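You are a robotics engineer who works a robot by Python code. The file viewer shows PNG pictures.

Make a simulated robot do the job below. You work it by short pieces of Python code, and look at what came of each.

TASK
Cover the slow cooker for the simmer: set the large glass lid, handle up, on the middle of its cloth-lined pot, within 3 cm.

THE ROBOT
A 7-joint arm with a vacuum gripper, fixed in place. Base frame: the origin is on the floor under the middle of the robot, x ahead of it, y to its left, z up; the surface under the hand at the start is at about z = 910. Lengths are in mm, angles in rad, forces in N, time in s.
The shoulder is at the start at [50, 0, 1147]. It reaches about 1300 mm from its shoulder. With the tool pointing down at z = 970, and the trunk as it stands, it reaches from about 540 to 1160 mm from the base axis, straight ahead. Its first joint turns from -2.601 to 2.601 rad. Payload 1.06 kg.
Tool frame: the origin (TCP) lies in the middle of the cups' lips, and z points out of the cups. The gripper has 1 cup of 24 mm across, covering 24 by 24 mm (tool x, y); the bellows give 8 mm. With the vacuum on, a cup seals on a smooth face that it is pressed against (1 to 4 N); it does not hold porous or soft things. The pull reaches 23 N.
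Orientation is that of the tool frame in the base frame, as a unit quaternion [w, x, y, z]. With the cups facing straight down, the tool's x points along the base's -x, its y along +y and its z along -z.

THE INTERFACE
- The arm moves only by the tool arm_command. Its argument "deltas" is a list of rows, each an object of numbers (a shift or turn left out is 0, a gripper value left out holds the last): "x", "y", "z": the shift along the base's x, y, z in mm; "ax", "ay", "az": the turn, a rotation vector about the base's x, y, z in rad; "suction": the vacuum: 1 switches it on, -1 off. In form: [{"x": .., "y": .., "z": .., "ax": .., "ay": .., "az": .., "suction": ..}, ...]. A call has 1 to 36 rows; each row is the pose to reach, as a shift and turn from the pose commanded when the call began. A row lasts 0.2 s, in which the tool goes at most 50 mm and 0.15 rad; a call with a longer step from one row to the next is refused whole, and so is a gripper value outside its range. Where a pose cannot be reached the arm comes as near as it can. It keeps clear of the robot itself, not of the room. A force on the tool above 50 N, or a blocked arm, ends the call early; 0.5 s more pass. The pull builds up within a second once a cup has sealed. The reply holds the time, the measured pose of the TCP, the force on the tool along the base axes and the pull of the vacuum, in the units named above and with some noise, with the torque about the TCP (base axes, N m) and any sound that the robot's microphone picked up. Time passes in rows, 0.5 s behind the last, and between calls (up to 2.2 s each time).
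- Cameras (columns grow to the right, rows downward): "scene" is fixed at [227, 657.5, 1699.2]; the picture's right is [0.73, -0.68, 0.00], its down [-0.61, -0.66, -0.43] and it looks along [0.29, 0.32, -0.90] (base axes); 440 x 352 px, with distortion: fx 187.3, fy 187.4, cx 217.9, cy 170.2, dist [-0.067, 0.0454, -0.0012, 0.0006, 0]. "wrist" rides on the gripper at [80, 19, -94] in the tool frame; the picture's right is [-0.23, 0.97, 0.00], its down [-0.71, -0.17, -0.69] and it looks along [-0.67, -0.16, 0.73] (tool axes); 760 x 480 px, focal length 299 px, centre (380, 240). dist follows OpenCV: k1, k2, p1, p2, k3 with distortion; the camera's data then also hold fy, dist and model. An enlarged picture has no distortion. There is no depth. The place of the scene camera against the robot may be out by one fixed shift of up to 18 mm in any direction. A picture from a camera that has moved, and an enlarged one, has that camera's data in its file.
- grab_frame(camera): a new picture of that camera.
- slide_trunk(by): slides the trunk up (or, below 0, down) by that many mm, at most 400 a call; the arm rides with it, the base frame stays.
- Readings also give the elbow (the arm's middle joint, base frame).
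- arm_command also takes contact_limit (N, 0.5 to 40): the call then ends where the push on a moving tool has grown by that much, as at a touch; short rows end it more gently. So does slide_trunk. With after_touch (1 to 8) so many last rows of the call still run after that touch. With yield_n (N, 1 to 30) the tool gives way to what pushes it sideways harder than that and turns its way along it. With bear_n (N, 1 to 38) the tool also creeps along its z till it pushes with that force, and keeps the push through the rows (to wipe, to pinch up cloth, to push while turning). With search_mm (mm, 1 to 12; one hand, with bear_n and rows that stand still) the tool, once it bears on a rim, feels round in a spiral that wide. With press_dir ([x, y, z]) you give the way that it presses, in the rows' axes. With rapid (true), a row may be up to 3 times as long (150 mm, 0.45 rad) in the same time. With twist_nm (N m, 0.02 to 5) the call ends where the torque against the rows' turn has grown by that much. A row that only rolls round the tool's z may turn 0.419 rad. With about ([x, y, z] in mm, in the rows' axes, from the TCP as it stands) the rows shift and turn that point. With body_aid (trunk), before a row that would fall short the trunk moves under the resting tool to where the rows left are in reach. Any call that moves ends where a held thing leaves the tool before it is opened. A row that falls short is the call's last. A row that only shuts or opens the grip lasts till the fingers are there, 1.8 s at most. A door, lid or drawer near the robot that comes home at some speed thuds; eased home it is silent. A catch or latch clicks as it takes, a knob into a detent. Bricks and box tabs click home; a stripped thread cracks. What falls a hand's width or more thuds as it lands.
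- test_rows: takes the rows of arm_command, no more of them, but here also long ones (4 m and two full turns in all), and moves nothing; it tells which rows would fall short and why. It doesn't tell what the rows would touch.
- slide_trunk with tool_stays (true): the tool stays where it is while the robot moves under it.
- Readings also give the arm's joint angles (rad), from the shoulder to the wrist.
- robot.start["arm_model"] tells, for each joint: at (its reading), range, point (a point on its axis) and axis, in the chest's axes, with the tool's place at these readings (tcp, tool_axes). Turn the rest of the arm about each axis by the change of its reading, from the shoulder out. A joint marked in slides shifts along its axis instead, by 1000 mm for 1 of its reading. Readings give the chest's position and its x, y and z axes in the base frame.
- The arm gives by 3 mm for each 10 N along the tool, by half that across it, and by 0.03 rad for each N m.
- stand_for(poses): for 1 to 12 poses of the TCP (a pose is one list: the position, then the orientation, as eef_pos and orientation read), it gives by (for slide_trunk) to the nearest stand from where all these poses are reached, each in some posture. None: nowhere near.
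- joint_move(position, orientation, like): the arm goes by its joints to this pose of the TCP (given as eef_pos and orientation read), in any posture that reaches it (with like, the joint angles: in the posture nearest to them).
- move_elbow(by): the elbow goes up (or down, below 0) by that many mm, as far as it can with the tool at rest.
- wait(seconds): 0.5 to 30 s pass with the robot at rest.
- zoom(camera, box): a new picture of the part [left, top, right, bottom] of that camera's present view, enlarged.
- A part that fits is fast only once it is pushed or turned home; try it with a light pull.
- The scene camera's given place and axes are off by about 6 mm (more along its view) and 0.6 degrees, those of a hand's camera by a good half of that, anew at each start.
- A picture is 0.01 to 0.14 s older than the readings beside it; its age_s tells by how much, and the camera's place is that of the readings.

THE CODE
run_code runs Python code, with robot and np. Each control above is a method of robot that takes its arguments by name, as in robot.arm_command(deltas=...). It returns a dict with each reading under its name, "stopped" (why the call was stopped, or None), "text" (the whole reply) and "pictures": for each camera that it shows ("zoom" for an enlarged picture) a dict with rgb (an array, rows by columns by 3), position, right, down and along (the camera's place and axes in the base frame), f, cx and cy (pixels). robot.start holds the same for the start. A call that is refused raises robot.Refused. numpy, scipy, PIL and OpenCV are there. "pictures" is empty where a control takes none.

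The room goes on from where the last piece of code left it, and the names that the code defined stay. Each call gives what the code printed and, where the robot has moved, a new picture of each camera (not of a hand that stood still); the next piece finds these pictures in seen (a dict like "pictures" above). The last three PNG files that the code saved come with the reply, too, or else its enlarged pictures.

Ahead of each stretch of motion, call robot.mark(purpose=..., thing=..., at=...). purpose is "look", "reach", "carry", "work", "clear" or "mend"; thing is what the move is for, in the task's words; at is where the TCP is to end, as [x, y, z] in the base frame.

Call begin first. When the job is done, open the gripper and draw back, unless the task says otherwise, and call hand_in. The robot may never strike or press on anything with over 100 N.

Request:
begin()

```text
The code runs in /workdir/runs/start0.
time: 0.0
eef_pos: [219.6, 913.2, 1346.1]
orientation: [-0.001, 0.0, 1.0, 0.001]
wrist_force: [0.5, 0.0, -0.5]
wrist_torque: [-0.02, 0.0, 0.02]
pull: 0.0
joint angles: [-1.386, 1.972, 0.264, 0.264, 0.0, -1.972, 1.386]
elbow: [204.1, 824.1, 1502.9]
trunk travel left (down, up): [-642.0, 68.0]
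chest position: [-0.1, 0.1, 1147.1]
chest axes: [[1.0, 0.0004, 0.0], [-0.0004, 1.0, -0.0002], [0.0, 0.0002, 1.0]]
at 0 s; pictures: scene, wrist
```

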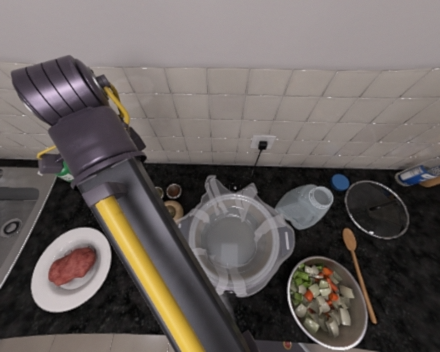

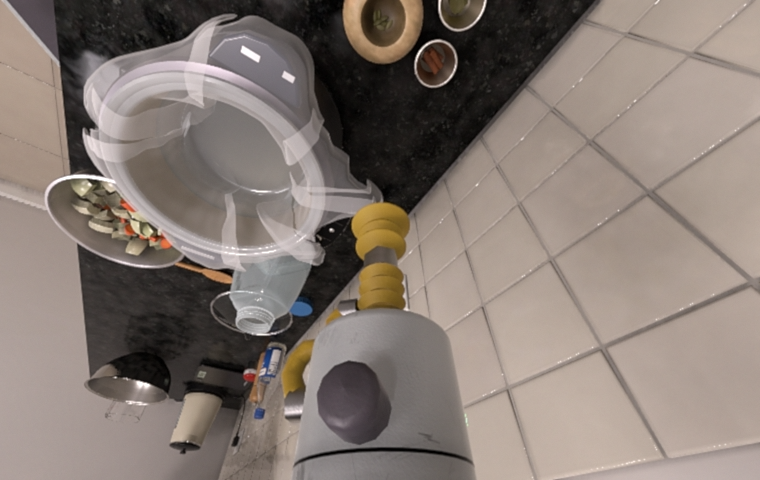

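```python
from PIL import Image
import json
print({k:v for k,v in robot.start.items() if k not in('pictures',)})
for k,p in robot.start['pictures'].items():
    print(k,{a:b for a,b in p.items() if a!='rgb'})
z1=robot.zoom(camera='scene',box=[330,160,430,260])['pictures']['zoom']
z2=robot.zoom(camera='scene',box=[165,165,305,305])['pictures']['zoom']
z3=robot.zoom(camera='scene',box=[0,0,440,352])['pictures']['zoom']
for z in (z1,z2,z3): print(z['rgb'].shape,{a:b for a,b in z.items() if a!='rgb'})
```

```text
{'stopped': None, 'text': 'time: 0.0\neef_pos: [219.6, 913.2, 1346.1]\norientation: [-0.001, 0.0, 1.0, 0.001]\nwrist_force: [0.5, 0.0, -0.5]\nwrist_torque: [-0.02, 0.0, 0.02]\npull: 0.0\njoint angles: [-1.386, 1.972, 0.264, 0.264, 0.0, -1.972, 1.386]\nelbow: [204.1, 824.1, 1502.9]\ntrunk travel left (down, up): [-642.0, 68.0]\nchest position: [-0.1, 0.1, 1147.1]\nchest axes: [[1.0, 0.0004, 0.0], [-0.0004, 1.0, -0.0002], [0.0, 0.0002, 1.0]]', 'time': 0.0, 'eef_pos': [219.6, 913.2, 1346.1], 'orientation': [-0.001, 0.0, 1.0, 0.001], 'wrist_force': [0.5, 0.0, -0.5], 'wrist_torque': [-0.02, 0.0, 0.02], 'pull': 0.0, 'joint angles': [-1.386, 1.972, 0.264, 0.264, 0.0, -1.972, 1.386], 'elbow': [204.1, 824.1, 1502.9], 'trunk travel left (down, up)': [-642.0, 68.0], 'chest position': [-0.1, 0.1, 1147.1], 'chest axes': [[1.0, 0.0004, 0.0], [-0.0004, 1.0, -0.0002], [0.0, 0.0002, 1.0]], 'arm_model': {'at': [-1.38614, 1.9717, 0.26442, 0.26442, 0.0, -1.9717, 1.38579], 'range': [[-2.56563, 2.56563], [0.66323, 2.40855], [0.0, 0.31416], [0.0, 0.31416], [-2.86234, 2.86234], [-2.00713, 2.00713], [-3.00197, 3.00197]], 'point': [[50.0, -0.2, -129.9], [50.0, -0.3, 0.1], [155.5, 564.8, 243.9], [203.6, 822.2, 355.0], [203.6, 822.2, 355.0], [220.5, 912.7, 394.0], [220.5, 912.7, 329.0]], 'axis':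 [[0.0, 0.0002, -1.0], [0.983, -0.1836, -0.0001], [0.169, 0.905, 0.3905], [0.169, 0.905, 0.3905], [0.169, 0.905, 0.3905], [0.983, -0.1836, 0.0], [0.0, 0.0002, -1.0]], 'slides': [False, False, True, True, False, False, False], 'tcp': [220.5, 912.7, 201.0], 'tool_axes': [[-1.0, -0.0004, 0.0], [-0.0004, 1.0, 0.0002], [0.0, 0.0002, -1.0]]}}
scene {'position': array([ 227. ,  657.5, 1699.2]), 'right': array([ 0.7314, -0.6819,  0.    ]), 'down': array([-0.6149, -0.6595, -0.4325]), 'along': array([ 0.2949,  0.3163, -0.9016]), 'f': 187.3, 'cx': 217.9, 'cy': 170.2, 'fy': 187.4, 'dist': array([-0.067 ,  0.0454, -0.0012,  0.0006,  0.    ]), 'model': 'radial', 'age_s': 0.043}
wrist {'position': array([ 140.8,  932.2, 1441.5]), 'right': array([2.333e-01, 9.724e-01, 6.000e-04]), 'down': array([ 0.7081, -0.1703,  0.6853]), 'along': array([ 0.6665, -0.1595, -0.7283]), 'f': 299.1, 'cx': 380.0, 'cy': 240.0, 'age_s': 0.056}
(351, 440, 3) {'position': array([ 227. ,  657.5, 1699.2]), 'right': array([ 0.7314, -0.6819,  0.    ]), 'down': array([-0.6149, -0.6595, -0.4325]), 'along': array([ 0.2949,  0.3163, -0.9016]), 'f': 641.5, 'cx': -341.7, 'cy': 35.1, 'age_s': 0.043}
(351, 440, 3) {'position': array([ 227. ,  657.5, 1699.2]), 'right': array([ 0.7314, -0.6819,  0.    ]), 'down': array([-0.6149, -0.6595, -0.4325]), 'along': array([ 0.2949,  0.3163, -0.9016]), 'f': 457.0, 'cx': 177.4, 'cy': 12.7, 'age_s': 0.043}
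(351, 440, 3) {'position': array([ 227. ,  657.5, 1699.2]), 'right': array([ 0.7314, -0.6819,  0.    ]), 'down': array([-0.6149, -0.6595, -0.4325]), 'along': array([ 0.2949,  0.3163, -0.9016]), 'f': 182.4, 'cx': 218.5, 'cy': 169.0, 'age_s': 0.043}
at 0 s; pictures: 002_zoom.png, 003_zoom.png, 004_zoom.png
```

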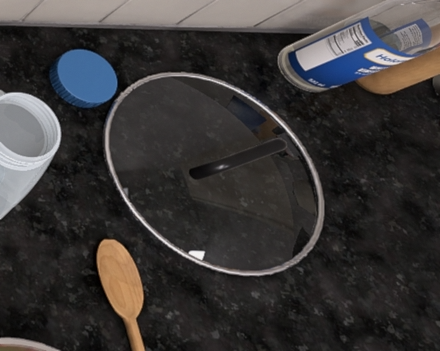

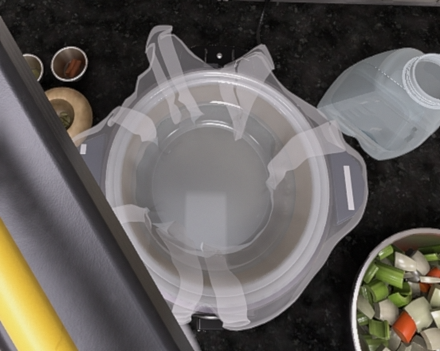

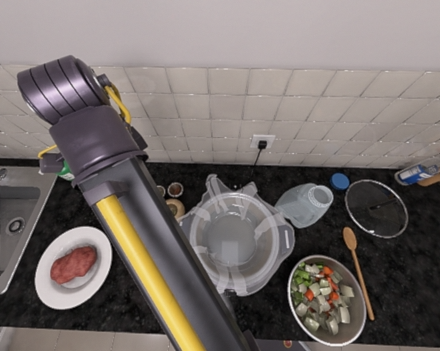

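```python
import cv2
def Z(cam,box,name=None,s=2):
    z=robot.zoom(camera=cam,box=box)['pictures']['zoom']
    if name:
        im=Image.fromarray(z['rgb']); im=im.resize((im.width*s,im.height*s),Image.BICUBIC); im.save(name)
    return z
zs_lid=Z('scene',[338,175,418,245],'a.png')
zw_lid=Z('wrist',[195,265,325,350],'b.png',1)
zw_pot=Z('wrist',[70,0,400,280],'c.png',1)
for z in (zs_lid,zw_lid,zw_pot): print(z['rgb'].shape,{a:b for a,b in z.items() if a!='rgb'})
```

```text
(351, 440, 3) {'position': array([ 227. ,  657.5, 1699.2]), 'right': array([ 0.7314, -0.6819,  0.    ]), 'down': array([-0.6149, -0.6595, -0.4325]), 'along': array([ 0.2949,  0.3163, -0.9016]), 'f': 915.6, 'cx': -575.7, 'cy': -24.4, 'age_s': 0.043}
(480, 760, 3) {'position': array([ 140.8,  932.2, 1441.5]), 'right': array([2.333e-01, 9.724e-01, 6.000e-04]), 'down': array([ 0.7081, -0.1703,  0.6853]), 'along': array([ 0.6665, -0.1595, -0.7283]), 'f': 1688.9, 'cx': 1057.6, 'cy': -141.2, 'age_s': 0.056}
(480, 760, 3) {'position': array([ 140.8,  932.2, 1441.5]), 'right': array([2.333e-01, 9.724e-01, 6.000e-04]), 'down': array([ 0.7081, -0.1703,  0.6853]), 'along': array([ 0.6665, -0.1595, -0.7283]), 'f': 512.7, 'cx': 628.6, 'cy': 411.4, 'age_s': 0.056}
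at 0 s; pictures: a.png, b.png, c.png
```

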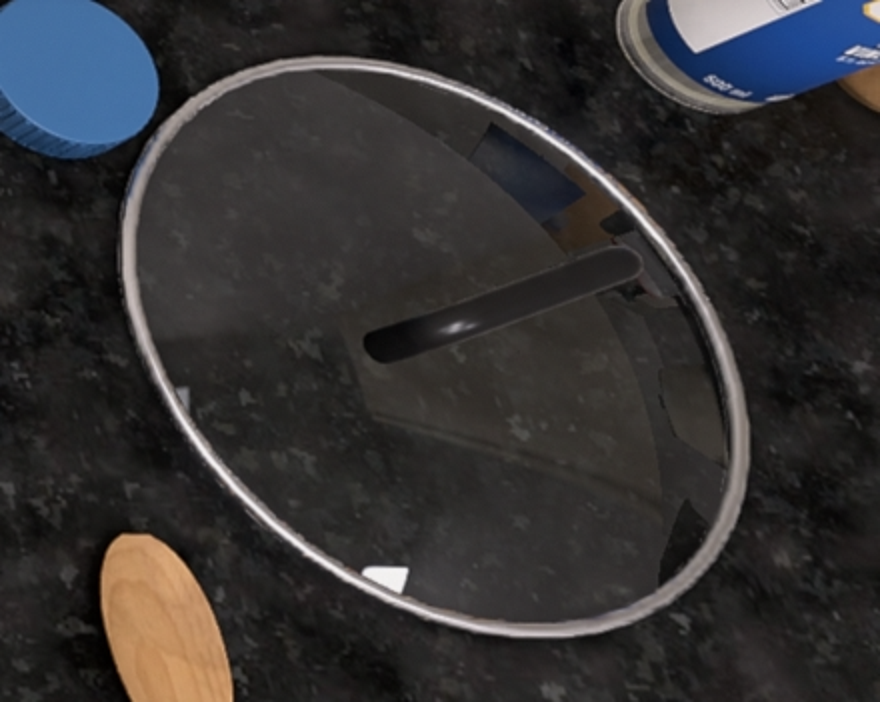

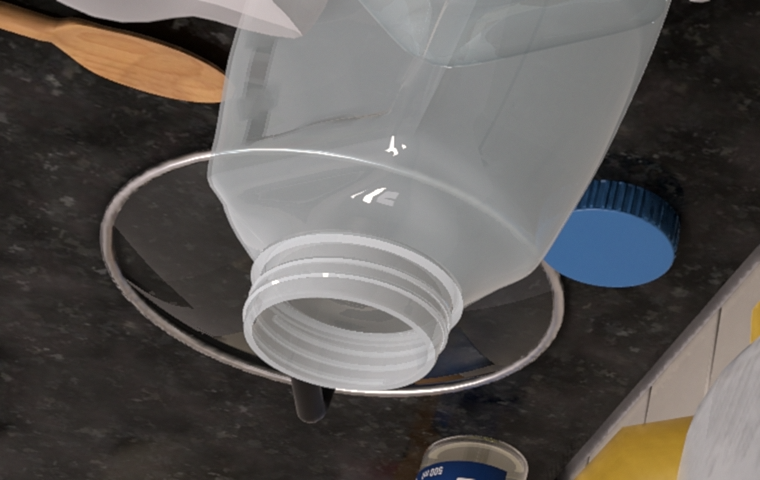

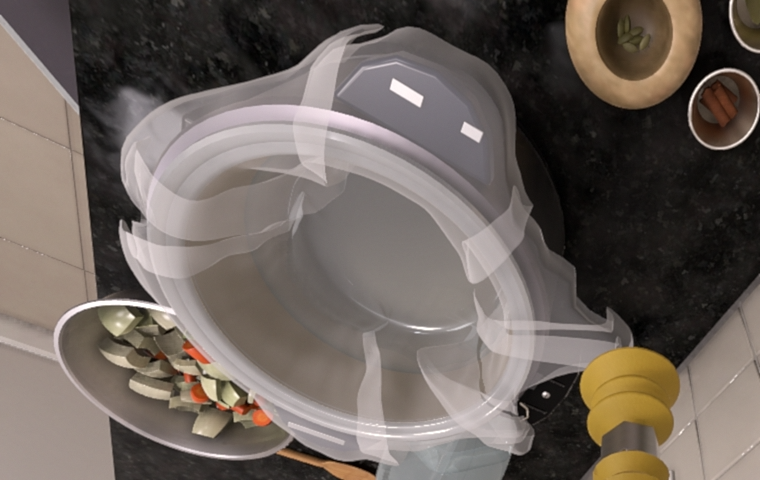

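```python
from scipy.optimize import least_squares
def ray(p,u,v):
    d=p['along']+p['right']*(u-p['cx'])/p['f']+p['down']*(v-p['cy'])/p.get('fy',p['f'])
    return d/np.linalg.norm(d)
def onz(p,u,v,z):
    d=ray(p,u,v); return p['position']+d*(z-p['position'][2])/d[2]
def proj(p,X):
    X=np.atleast_2d(X)-p['position']
    a=X@p['along']
    return np.stack([p['cx']+p['f']*(X@p['right'])/a,p['cy']+p.get('fy',p['f'])*(X@p['down'])/a],1)
def tri(obs):
    A=np.zeros((3,3));b=np.zeros(3)
    for p,u,v in obs:
        d=ray(p,u,v);M=np.eye(3)-np.outer(d,d);A+=M;b+=M@p['position']
    X=np.linalg.solve(A,b)
    return X,[np.linalg.norm(np.cross(X-p['position'],ray(p,u,v))) for p,u,v in obs]
def circ(P):
    P=np.array(P);A=np.c_[2*P[:,:2],np.ones(len(P))];s=np.linalg.lstsq(A,(P[:,:2]**2).sum(1),rcond=None)[0]
    r=np.sqrt(s[2]+s[0]**2+s[1]**2);return s[:2].round(1),round(r,1),(np.linalg.norm(P[:,:2]-s[:2],axis=1)-r).std().round(2)
ls=np.array([(330,63),(220,89),(150,157),(127,250),(160,380),(240,492),(370,585),(530,631),(660,600),(725,525),(741,440),(710,315),(620,193),(480,98)])/2
lw=np.array([(106,240),(130,185),(200,155),(280,150),(400,168),(480,205),(558,290),(540,345),(480,383),(400,392),(250,368),(160,320)])
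for z in (900,910,915,920,930,940):
    print(z,circ([onz(zs_lid,*q,z) for q in ls]),circ([onz(zw_lid,*q,z) for q in lw]))
print('cap',tri([(z1,87,75),(zw_lid,611,247)]))
print('handle far end',tri([(zs_lid,625/2,262/2),(zw_lid,311,410)]))
zs_pot=Z('scene',[180,180,290,290],'a.png',2)
zw_pot2=Z('wrist',[85,55,335,265],'b.png',1)
Z('scene',[20,130,220,340],'c.png',2)
```

```text
900 (array([871.7, 328.9]), np.float64(126.2), np.float64(0.6)) (array([864.1, 332.8]), np.float64(124.9), np.float64(0.92))
910 (array([863.6, 333. ]), np.float64(124.6), np.float64(0.59)) (array([850.7, 343.9]), np.float64(122.6), np.float64(0.9))
915 (array([859.6, 335.1]), np.float64(123.8), np.float64(0.59)) (array([844.1, 349.4]), np.float64(121.4), np.float64(0.89))
920 (array([855.6, 337.1]), np.float64(123.0), np.float64(0.58)) (array([837.4, 354.9]), np.float64(120.3), np.float64(0.89))
930 (array([847.5, 341.2]), np.float64(121.5), np.float64(0.57)) (array([824., 366.]), np.float64(118.0), np.float64(0.87))
940 (array([839.4, 345.4]), np.float64(119.9), np.float64(0.57)) (array([810.7, 377.1]), np.float64(115.7), np.float64(0.85))
cap (array([865.61206419, 502.44814996, 902.95071622]), [np.float64(0.6352622220779773), np.float64(0.6352622220781505)])
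handle far end (array([915.32954036, 305.90438576, 951.06377652]), [np.float64(2.1242894275881907), np.float64(2.1242894275880673)])
at 0 s; pictures: a.png, b.png, c.png
```

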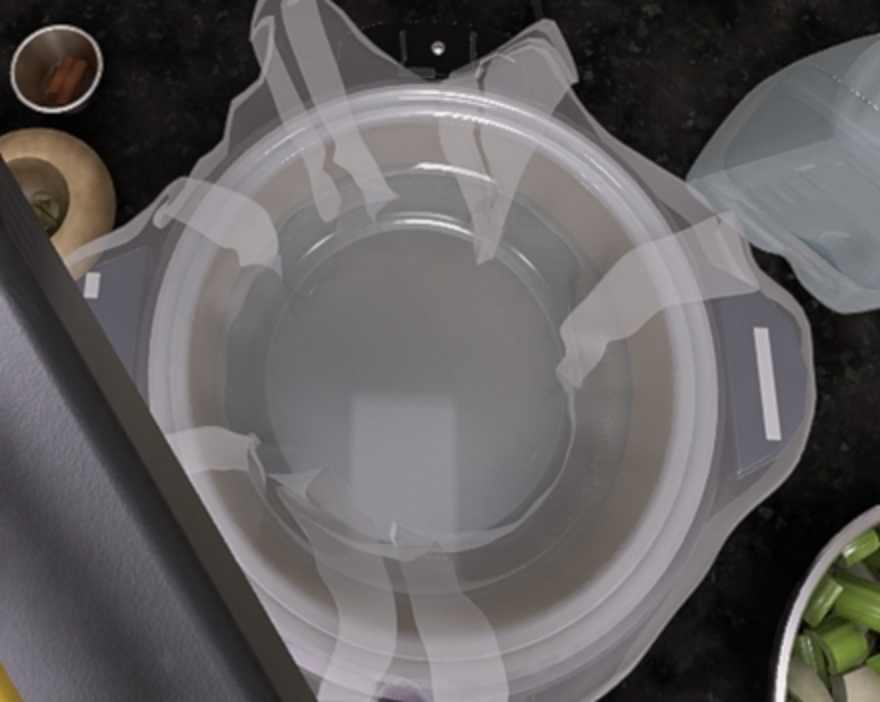

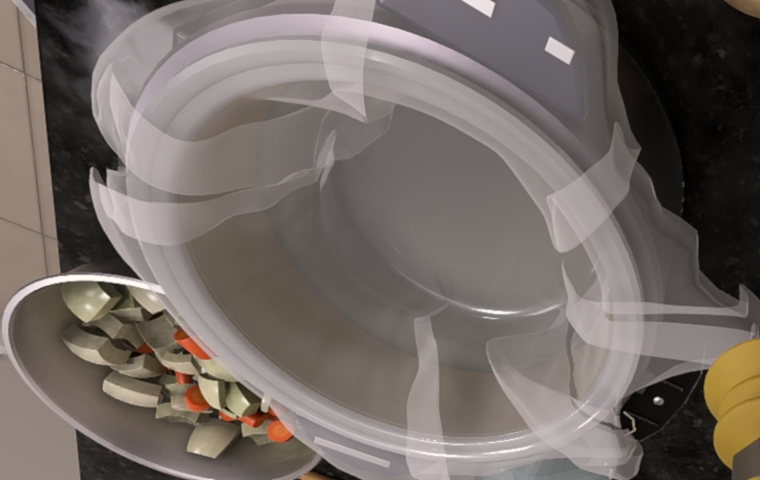

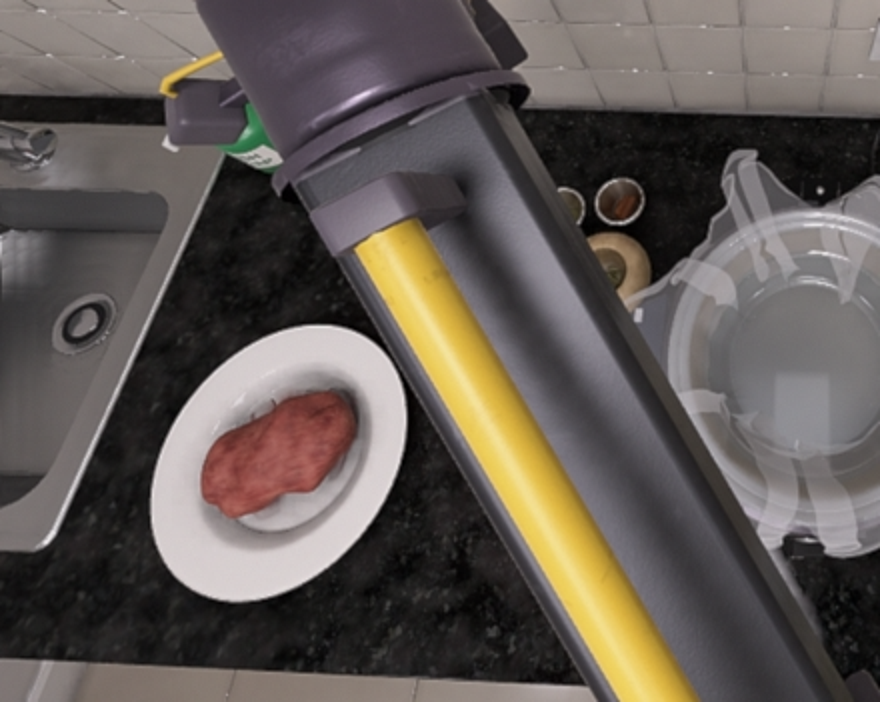

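```python
ps=np.array([(430,86),(330,101),(250,146),(185,225),(153,320),(150,390),(165,445),(290,612),(430,659),(540,635),(640,560),(700,465),(718,380),(700,270),(640,175),(540,106)])/2
pw=np.array([(330,40),(250,47),(180,85),(143,150),(143,215),(175,295),(260,390),(370,445),(480,461),(560,444),(625,385),(644,310),(625,235),(560,150),(450,75)])
for z in (1060,1080,1100,1110,1120,1130,1140,1160):
    print(z,circ([onz(zs_pot,*q,z) for q in ps]),circ([onz(zw_pot2,*q,z) for q in pw]))
print('screw',tri([(zs_pot,438/2,47/2),(zw_pot2,658,401)]))
print('cinn cup',tri([(zs_pot,57/2,69/2),(zw_pot,724,109)]))
zs_jug=Z('scene',[270,165,360,240],'a.png',2)
zw_far=Z('wrist',[70,320,310,470],'b.png',1)
zs_r=Z('scene',[360,140,440,210],'c.png',2)
```

```text
1060 (array([316. , 675.2]), np.float64(144.4), np.float64(3.05)) (array([328. , 645.8]), np.float64(152.8), np.float64(2.35))
1080 (array([313.2, 674.6]), np.float64(139.9), np.float64(2.96)) (array([318.2, 660.8]), np.float64(144.8), np.float64(2.23))
1100 (array([310.4, 674.1]), np.float64(135.4), np.float64(2.86)) (array([308.4, 675.8]), np.float64(136.8), np.float64(2.1))
1110 (array([309. , 673.8]), np.float64(133.1), np.float64(2.81)) (array([303.5, 683.3]), np.float64(132.8), np.float64(2.04))
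1120 (array([307.7, 673.5]), np.float64(130.9), np.float64(2.76)) (array([298.6, 690.8]), np.float64(128.8), np.float64(1.98))
1130 (array([306.3, 673.2]), np.float64(128.6), np.float64(2.72)) (array([293.7, 698.3]), np.float64(124.8), np.float64(1.92))
1140 (array([304.9, 673. ]), np.float64(126.4), np.float64(2.67)) (array([288.8, 705.9]), np.float64(120.8), np.float64(1.86))
1160 (array([302.1, 672.4]), np.float64(121.8), np.float64(2.57)) (array([279. , 720.9]), np.float64(112.8), np.float64(1.73))
screw (array([ 426.995602  ,  783.73419633, 1085.26939886]), [np.float64(1.5014328445702159), np.float64(1.5014328445702108)])
cinn cup (array([271.92009798, 986.54175125, 926.9671444 ]), [np.float64(1.9016523907148066), np.float64(1.9016523907149354)])
at 0 s; pictures: a.png, b.png, c.png
```

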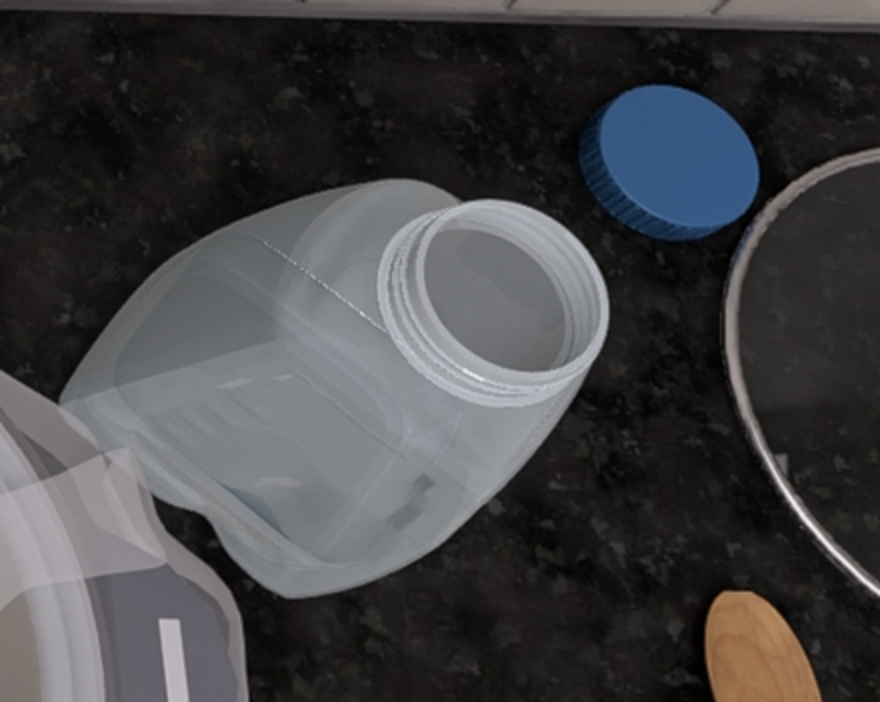

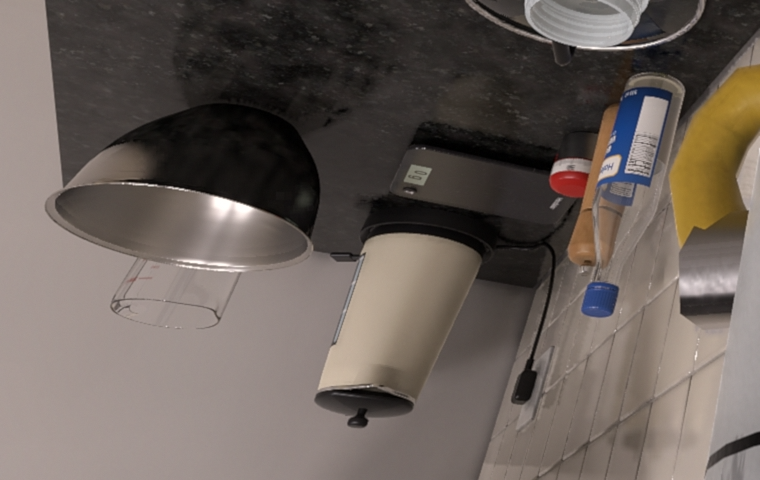

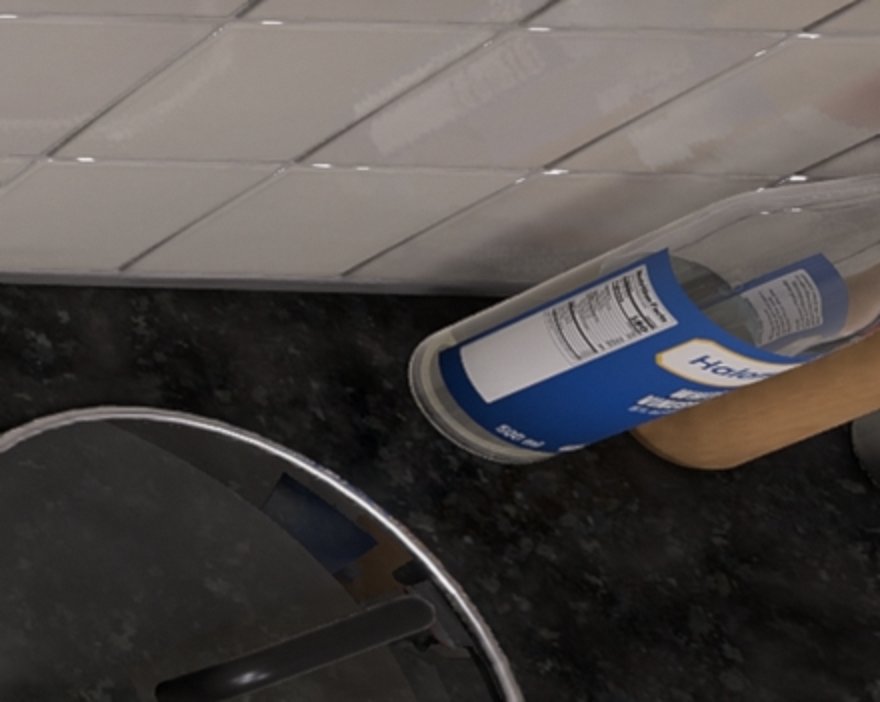

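```python
print('jug mouth',tri([(zs_jug,512/2,290/2),(zw_lid,347,338)]))
for z in (895,910):
    print('wall',onz(zs_r,0,280/2,z),onz(zs_r,480/2,295/2,z),onz(zs_jug,0,5,z))
    print('bottle',onz(zs_r,490/2,400/2,z))
for z in (930,950,970):
    print('handle ends',z,onz(zs_lid,380/2,345/2,z),onz(zs_lid,460/2,325/2,z),onz(zs_lid,625/2,262/2,z))
from scipy.spatial.transform import Rotation as R
print(robot.test_rows(deltas=[{'x':600,'y':-600,'z':-200,'az':-1.0}]))
print(robot.test_rows(deltas=[{'x':620,'y':-600,'z':-410,'az':-1.0}]))
print(robot.test_rows(deltas=[{'x':90,'y':-240,'z':-210,'az':-0.3}]))
```

```text
jug mouth (array([ 605.8843075 ,  557.57527053, 1117.36987663]), [np.float64(1.390825096365592), np.float64(1.3908250963655115)])
wall [984.64992922 493.77629191 895.        ] [1148.22922258  330.12527094  895.        ] [683.50180742 789.21288647 895.        ]
bottle [1096.41494999  302.82207936  895.        ]
wall [970.51818471 496.83007905 910.        ] [1131.04638455  336.23148946  910.        ] [674.98710074 786.75616762 910.        ]
bottle [1080.19855575  309.43755911  910.        ]
handle ends 930 [825.83700054 351.41098469 930.        ] [858.74244664 332.39861051 930.        ] [937.06473511 296.86406398 930.        ]
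handle ends 950 [810.26661571 359.36961743 950.        ] [842.31648599 340.85158476 950.        ] [918.6023135  306.24097339 950.        ]
handle ends 970 [794.69623088 367.32825017 970.        ] [825.89052534 349.304559   970.        ] [900.13989189 315.6178828  970.        ]
{'stopped': None, 'text': 'every row is in reach', 'every row is in reach': '', 'pictures': {}}
{'stopped': None, 'text': 'every row is in reach', 'every row is in reach': '', 'pictures': {}}
{'stopped': None, 'text': 'every row is in reach', 'every row is in reach': '', 'pictures': {}}
at 0 s; pictures: scene, wrist
```

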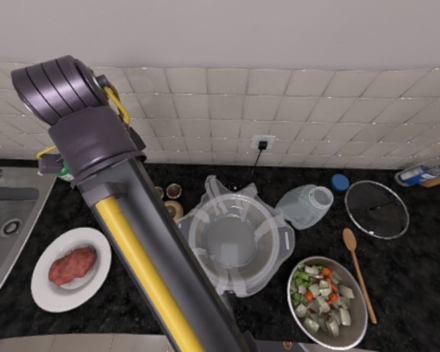

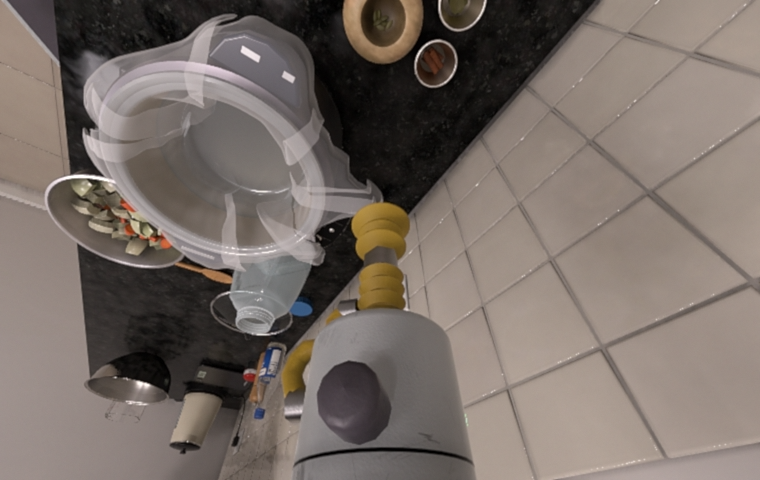

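```python
from scipy.interpolate import CubicSpline
cmd=np.array(robot.start['eef_pos'],float)
def bez(P,n=400):
    from math import comb
    P=np.array(P,float);k=len(P)-1;t=np.linspace(0,1,n)[:,None]
    return sum(comb(k,i)*t**i*(1-t)**(k-i)*P[i] for i in range(k+1))
def rows_along(C,n,rot=(0,0,0),ramp=0.25):
    s=np.r_[0,np.cumsum(np.linalg.norm(np.diff(C,axis=0),axis=1))]
    t=np.linspace(0,1,1001);v=np.minimum(1,np.minimum(t,1-t)/ramp);v=0.5-0.5*np.cos(np.pi*v);u=np.cumsum(v);u/=u[-1]
    out=[]
    for i in range(1,n+1):
        f=np.interp(i/n,t,u);p=[np.interp(f*s[-1],s,C[:,j])-C[0,j] for j in range(3)]
        r=np.array(rot)*f
        out.append(dict(x=float(p[0]),y=float(p[1]),z=float(p[2]),ax=float(r[0]),ay=float(r[1]),az=float(r[2])))
    return out
def maxstep(rows):
    P=np.array([[0,0,0]]+[[r['x'],r['y'],r['z']] for r in rows]);return np.linalg.norm(np.diff(P,axis=0),axis=1).max()
tgt=np.array([815,335,1110.])
C=bez([cmd,[480,660,1346],[735,405,1290],tgt])
rows=rows_along(C,25,ramp=0.2);print(maxstep(rows),robot.test_rows(deltas=rows)['text'])
robot.mark(purpose='reach',thing='large glass lid',at=tgt.tolist())
r=robot.arm_command(deltas=rows);print(r['text']);cmd=tgt
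w1=r['pictures'].get('wrist')
```

```text
44.655190339058386 every row is in reach
time: 5.3
eef_pos: [815.6, 334.9, 1109.6]
orientation: [-0.001, 0.0, 1.0, 0.001]
wrist_force: [-0.3, 1.3, -0.1]
wrist_torque: [0.01, 0.0, -0.02]
pull: 0.1
joint angles: [-0.412, 1.756, 0.185, 0.185, 0.0, -1.756, 0.412]
elbow: [726.0, 291.6, 1284.3]
joints allow a turn about the tool's z of: [2.443, -3.316]
trunk travel left (down, up): [-642.0, 68.0]
chest position: [-0.1, -0.1, 1147.1]
chest axes: [[1.0, 0.0, 0.0], [0.0, 1.0, -0.0001], [0.0, 0.0001, 1.0]]
at 5 s; pictures: scene, wrist
```

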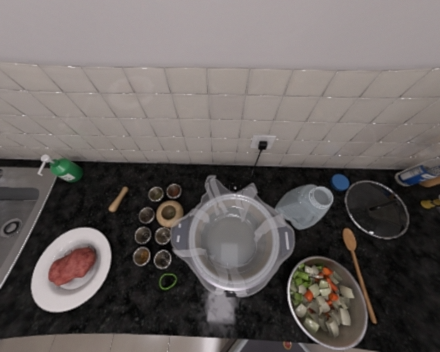

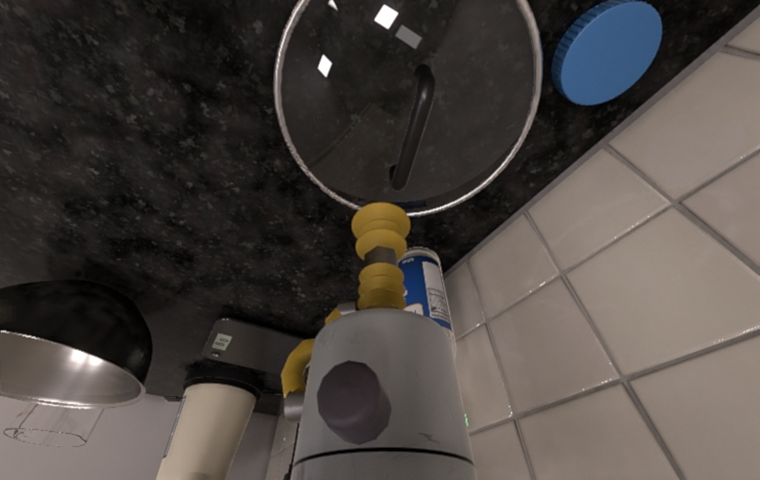

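```python
def G(z,name,g=0.55,s=1):
    a=(255*(z['rgb']/255.)**g).astype(np.uint8);im=Image.fromarray(a);im.resize((int(im.width*s),int(im.height*s)),Image.BICUBIC).save(name)
w1=seen['wrist']
zw1=Z('wrist',[260,0,560,225]);G(zw1,'a.png',0.7,1.5)
zw1h=Z('wrist',[360,55,460,200]);G(zw1h,'b.png',0.5,1.5)
zs_pot2=Z('scene',[165,180,300,300],'c.png',2)
for z in (zw1,zw1h,zs_pot2): print(z['rgb'].shape,{a:b for a,b in z.items() if a!='rgb'})
```

```text
(480, 760, 3) {'position': array([ 736.2,  352.3, 1205.3]), 'right': array([2.35e-01, 9.72e-01, 4.00e-04]), 'down': array([ 0.708 , -0.1714,  0.6851]), 'along': array([ 0.666 , -0.1607, -0.7284]), 'f': 638.0, 'cx': 316.0, 'cy': 512.0, 'age_s': 0.029}
(480, 760, 3) {'position': array([ 736.2,  352.3, 1205.3]), 'right': array([2.35e-01, 9.72e-01, 4.00e-04]), 'down': array([ 0.708 , -0.1714,  0.6851]), 'along': array([ 0.666 , -0.1607, -0.7284]), 'f': 990.1, 'cx': 280.7, 'cy': 612.4, 'age_s': 0.029}
(351, 440, 3) {'position': array([ 227. ,  657.5, 1699.2]), 'right': array([ 0.7314, -0.6819,  0.    ]), 'down': array([-0.6149, -0.6595, -0.4325]), 'along': array([ 0.2949,  0.3163, -0.9016]), 'f': 531.7, 'cx': 177.5, 'cy': -28.1, 'age_s': 0.05}
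at 5 s; pictures: a.png, b.png, c.png
```

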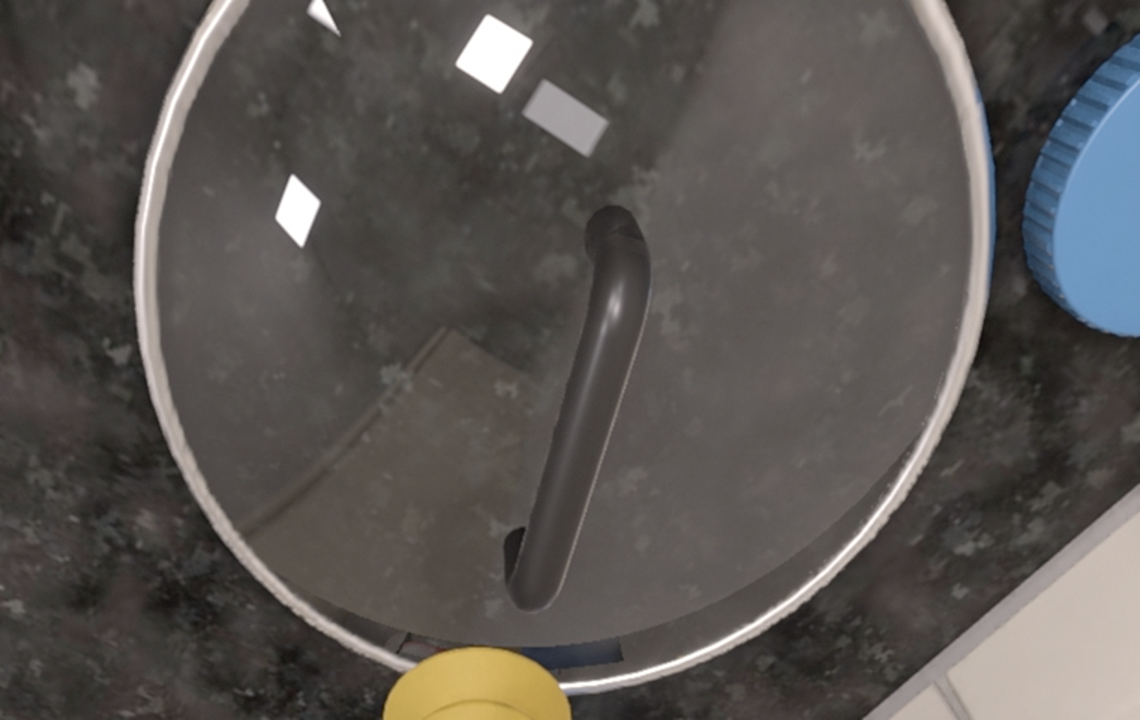

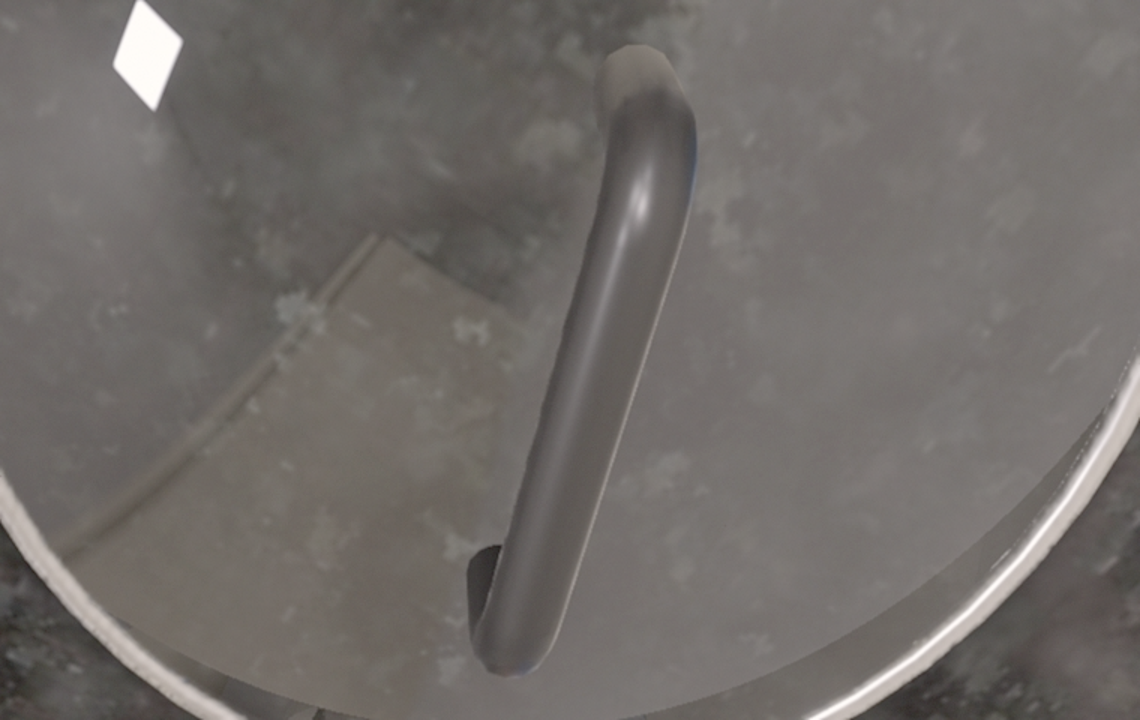

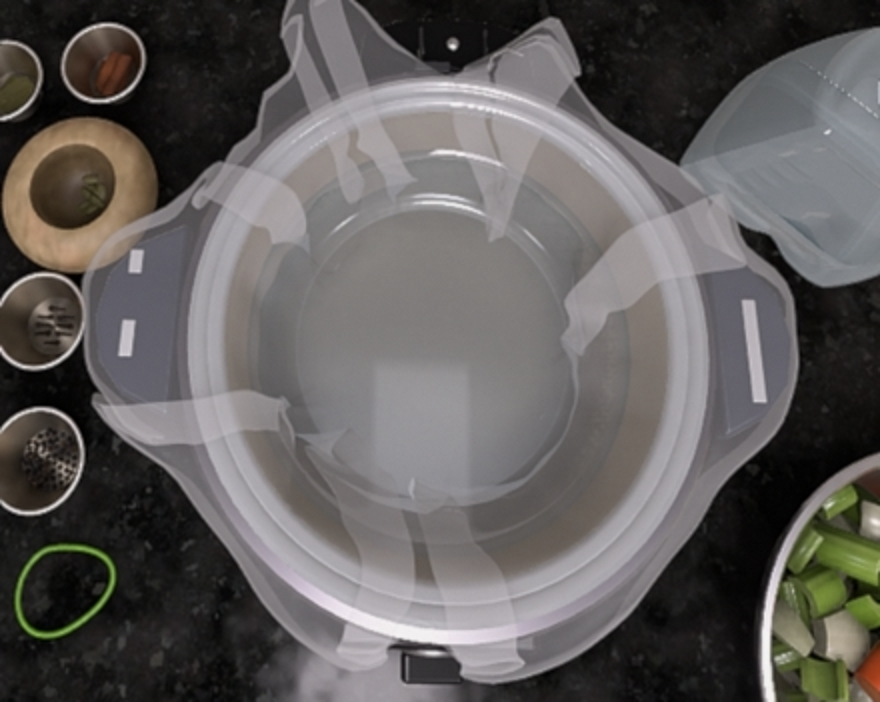

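```python
lw1=np.array([(228,0),(178,110),(152,200),(146,290),(163,400),(210,505),(280,590),(370,648),(600,686),(700,655),(800,598),(890,503),(955,380),(980,240),(968,120),(926,0)])/1.5
for z in (895,900,905,910,915,920):
    print(z,circ([onz(zs_lid,*q,z) for q in ls]),circ([onz(zw_lid,*q,z) for q in lw]),circ([onz(zw1,*q,z) for q in lw1]))
zs_cup=Z('scene',[400,183,440,223]);G(zs_cup,'a.png',0.6,2)
zw_cup=Z('wrist',[320,190,440,330]);G(zw_cup,'b.png',0.8,1.5)
print(proj(zs_cup,r['eef_pos'])*2)
th=np.linspace(0,2*np.pi,100);q=proj(zw_cup,np.array(r['eef_pos'])+12*np.c_[np.cos(th),np.sin(th),0*th])*1.5;print(q.min(0),q.max(0))
zs_h=Z('scene',[362,190,402,220]);G(zs_h,'c.png',0.5,2)
```

```text
895 (array([875.7, 326.8]), np.float64(127.0), np.float64(0.6)) (array([870.8, 327.3]), np.float64(126.1), np.float64(0.93)) (array([857.7, 350.4]), np.float64(128.5), np.float64(0.57))
900 (array([871.7, 328.9]), np.float64(126.2), np.float64(0.6)) (array([864.1, 332.8]), np.float64(124.9), np.float64(0.92)) (array([855.7, 350.4]), np.float64(126.4), np.float64(0.56))
905 (array([867.7, 331. ]), np.float64(125.4), np.float64(0.59)) (array([857.4, 338.3]), np.float64(123.8), np.float64(0.91)) (array([853.8, 350.5]), np.float64(124.3), np.float64(0.55))
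910 (array([863.6, 333. ]), np.float64(124.6), np.float64(0.59)) (array([850.7, 343.9]), np.float64(122.6), np.float64(0.9)) (array([851.8, 350.5]), np.float64(122.3), np.float64(0.54))
915 (array([859.6, 335.1]), np.float64(123.8), np.float64(0.59)) (array([844.1, 349.4]), np.float64(121.4), np.float64(0.89)) (array([849.9, 350.5]), np.float64(120.2), np.float64(0.53))
920 (array([855.6, 337.1]), np.float64(123.0), np.float64(0.58)) (array([837.4, 354.9]), np.float64(120.3), np.float64(0.89)) (array([847.9, 350.6]), np.float64(118.1), np.float64(0.52))
[[404.41288213 337.66856741]]
[443.5501884  58.7803685] [738.55491823 284.42730835]
at 5 s; pictures: a.png, b.png, c.png
```

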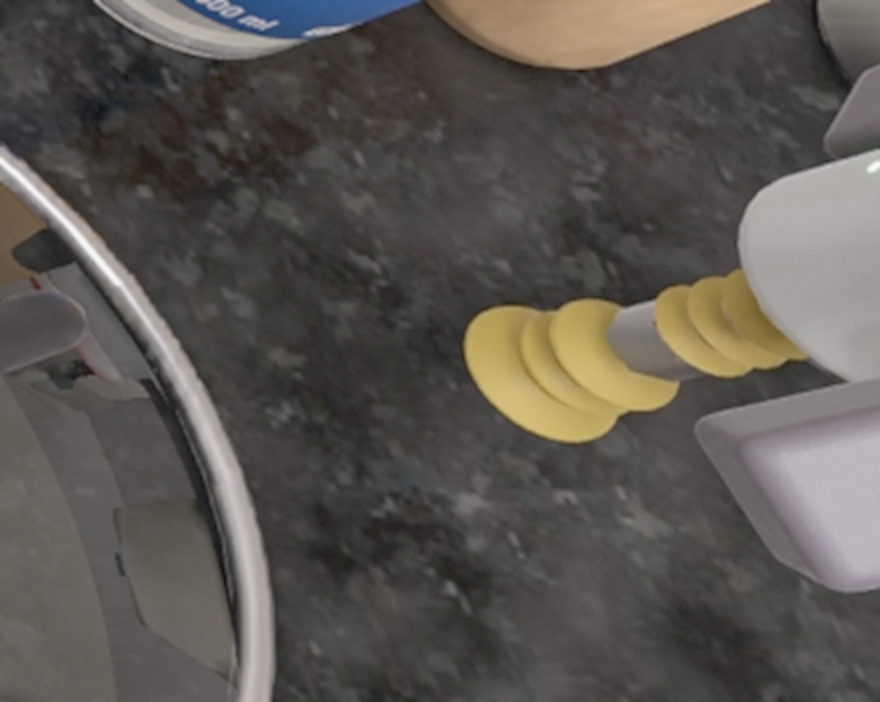

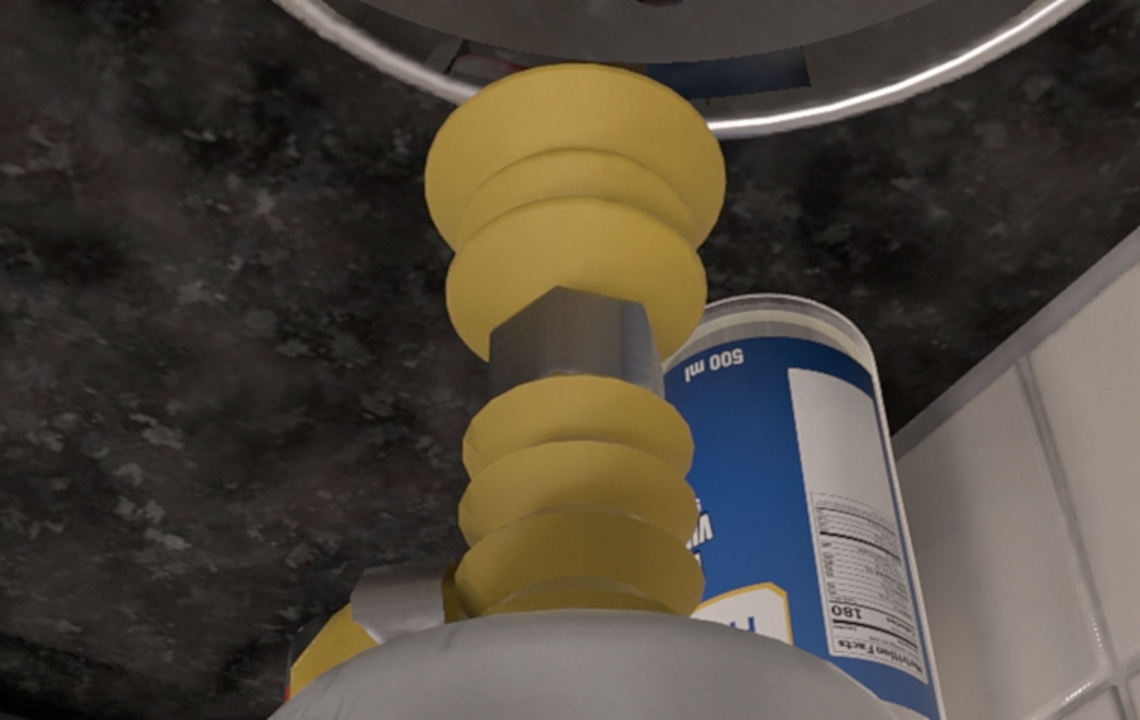

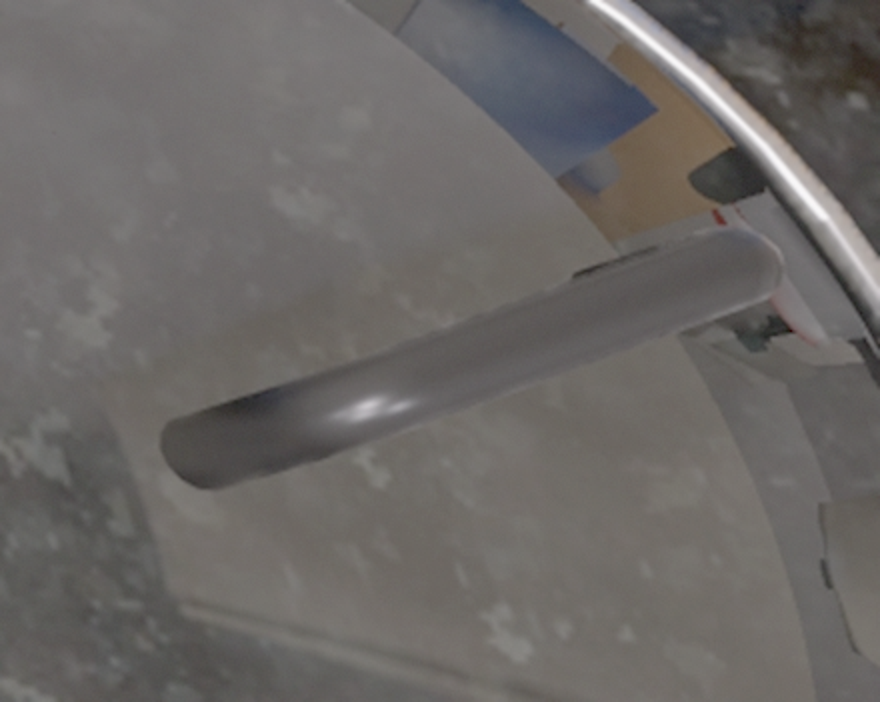

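```python
tcp1=np.array(r['eef_pos'])
cup_s=np.array([(464,347),(475,316),(505,305),(480,388),(520,424),(575,442),(608,432)])/2
cup_w=np.array([(425,182),(440,130),(490,85),(575,63),(660,84),(712,132),(726,182),(712,230),(440,232)])/1.5
ps2=np.array([(447,78),(350,94),(275,140),(215,220),(190,310),(194,390),(225,480),(290,558),(370,597),(440,605),(530,590),(620,530),(685,440),(708,340),(695,250),(640,160),(550,99)])/2
def fix(p,x):
    sc=abs(p['position'][2]-1699.2)<0.2
    e=x[0:6] if sc else x[6:12]
    M=np.stack([p['right'],p['down'],p['along']],1)
    M2=M@R.from_rotvec(e[3:]).as_matrix()
    q={k:p[k] for k in('f','cx','cy')};q.update(position=p['position']+M@e[:3],right=M2[:,0],down=M2[:,1],along=M2[:,2]);return q
pts={'cap':[(z1,87,75),(zs_jug,676/2,155/2),(zw_lid,611,247),(w1,612,54)],
 'screw':[(zs_pot,438/2,47/2),(zw_pot2,658,401)],
 'cinn':[(zs_pot,57/2,69/2),(zw_pot,724,109)],
 'jug':[(zs_jug,512/2,290/2),(zw_lid,347,338)],
 'hfar':[(zs_h,742/2,268/2),(zw_lid,311,407),(zw1h,516/1.5,635/1.5)],
 'foot':[(zs_h,200/2,452/2),(zw1h,637/1.5,88/1.5)]}
names=list(pts)
rims=[(zs_lid,ls),(zw_lid,lw),(zw1,lw1)]
prims=[(zs_pot2,ps2),(zw_pot2,pw)]
def cres(p,U,c,rad):
    P=np.array([onz(p,*q,c[2]) for q in U]);return np.linalg.norm(P[:,:2]-c[:2],axis=1)-rad
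def res(x):
    o=[x[0:3]/10,x[3:6]/0.008,x[6:9]/3,x[9:12]/0.005]
    for p,U in rims:o.append(cres(fix(p,x),U,x[12:15],x[15])/1.0)
    for p,U in prims:
        P=np.array([onz(fix(p,x),*q,x[18]) for q in U])[:,:2]-x[16:18];a=np.arctan2(P[:,1],P[:,0])
        o.append((np.linalg.norm(P,axis=1)-x[19]-x[20]*np.cos(2*a)-x[21]*np.sin(2*a))/2)
    o.append(cres(fix(zs_cup,x),cup_s,tcp1,12)/1.0);o.append(cres(fix(zw_cup,x),cup_w,tcp1,12)/0.7)
    for i,n in enumerate(names):
        X=x[22+3*i:25+3*i]
        for p,u,v in pts[n]:
            q=fix(p,x);o.append(np.cross(X-q['position'],ray(q,u,v))/1.2)
    return np.concatenate(o)
def solve():
    x0=np.r_[np.zeros(12),852,350,912,122,310,675,1110,133,0,0,np.concatenate([tri(pts[n])[0] for n in names])]
    s=least_squares(res,x0,x_scale='jac');x=s.x;sd=np.sqrt(np.diag(np.linalg.inv(s.jac.T@s.jac)))
    np.set_printoptions(precision=3,suppress=True)
    print('cost',s.cost,len(s.fun));print('scene',x[:6]);print('wrist',x[6:12]);print('lid',x[12:16],sd[12:16]);print('pot',x[16:22],sd[16:22])
    for i,n in enumerate(names):print(n,x[22+3*i:25+3*i],sd[22+3*i:25+3*i])
    return x
X=solve()
```

```text
cost 30.404231541915273 147
scene [-1.772 -8.45   7.022 -0.004 -0.012  0.003]
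wrist [ 0.551 -0.434  0.839  0.     0.006 -0.003]
lid [851.69  352.43  910.103 121.962] [1.218 0.658 1.427 0.24 ]
pot [ 305.859  685.522 1108.531  132.971    1.281   -2.441] [1.608 1.49  2.572 0.73  0.512 0.501]
cap [836.515 524.552 924.262] [1.607 0.93  1.863]
screw [ 419.569  792.376 1096.563] [2.356 1.28  3.353]
cinn [265.84  986.464 954.747] [1.944 1.741 5.988]
jug [ 594.797  572.951 1125.647] [2.857 1.839 2.917]
hfar [887.691 335.156 966.597] [2.064 1.171 2.311]
foot [809.88  372.24  936.257] [1.922 1.084 3.173]
at 5 s; pictures: none, as the robot has not moved
```

```python
lc=X[12:14].copy();hd=np.array([0.903,-0.43]);pd=np.array([-0.43,-0.903])
tilt=0.065;rv=np.array([-pd[1],pd[0],0])*tilt
tgt=np.r_[lc+pd*24,988]
C=bez([cmd,[835,331,1060],tgt]);rows=rows_along(C,8,rot=rv,ramp=0.4);print(tgt,maxstep(rows))
robot.mark(purpose='reach',thing='large glass lid',at=np.r_[lc+pd*20,938].tolist())
r=robot.arm_command(deltas=rows);print(r['text']);cmd=tgt
```

```text
[841.37  330.758 988.   ] 26.094225245678683
time: 7.4
eef_pos: [843.8, 330.1, 988.2]
orientation: [0.012, -0.001, 1.0, 0.028]
wrist_force: [0.3, -0.4, -0.5]
wrist_torque: [-0.05, -0.01, 0.02]
pull: 0.0
joint angles: [-0.386, 1.611, 0.187, 0.187, 0.042, -1.567, 0.384]
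elbow: [745.1, 281.1, 1176.8]
joints allow a turn about the tool's z of: [2.618, -3.316]
trunk travel left (down, up): [-642.0, 68.0]
chest position: [0.0, -0.1, 1147.1]
chest axes: [[1.0, 0.0, -0.0001], [0.0, 1.0, -0.0001], [0.0001, 0.0001, 1.0]]
at 7 s; pictures: scene, wrist
```

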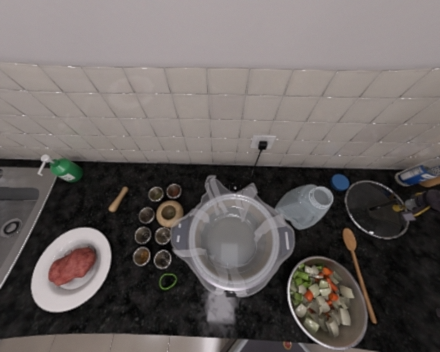

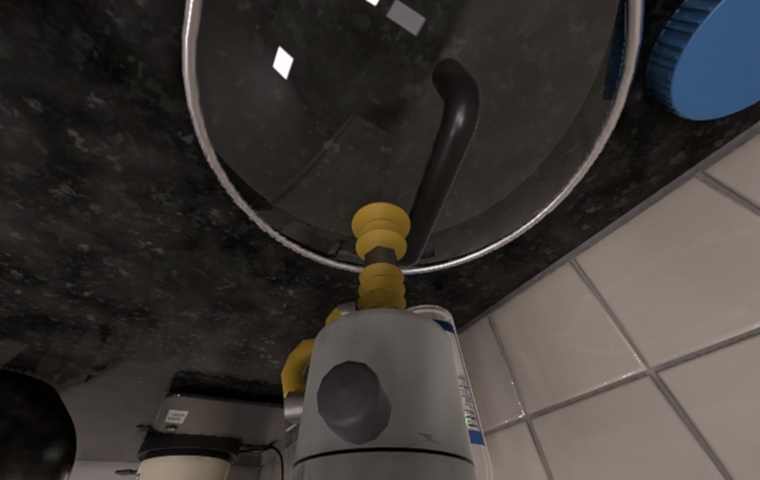

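```python
g=robot.grab_frame(camera='wrist');print(g['text'])
w2=g['pictures']['wrist'];G(w2,'a.png',0.6,1.5)
zw2h=Z('wrist',[340,40,520,280]);G(zw2h,'b.png',0.5,1.5)
zs2=Z('scene',[362,185,422,230]);G(zs2,'c.png',0.6,2)
print(w2['position'],zw2h['position'],r['pictures']['wrist']['position'])
```

```text
taken
Traceback (most recent call last):
  File "code11", line 5, in <module>
    print(w2['position'],zw2h['position'],r['pictures']['wrist']['position'])
                                          ~~~~~~~~~~~~~^^^^^^^^^
KeyError: 'wrist'
at 7 s; pictures: a.png, b.png, c.png
```

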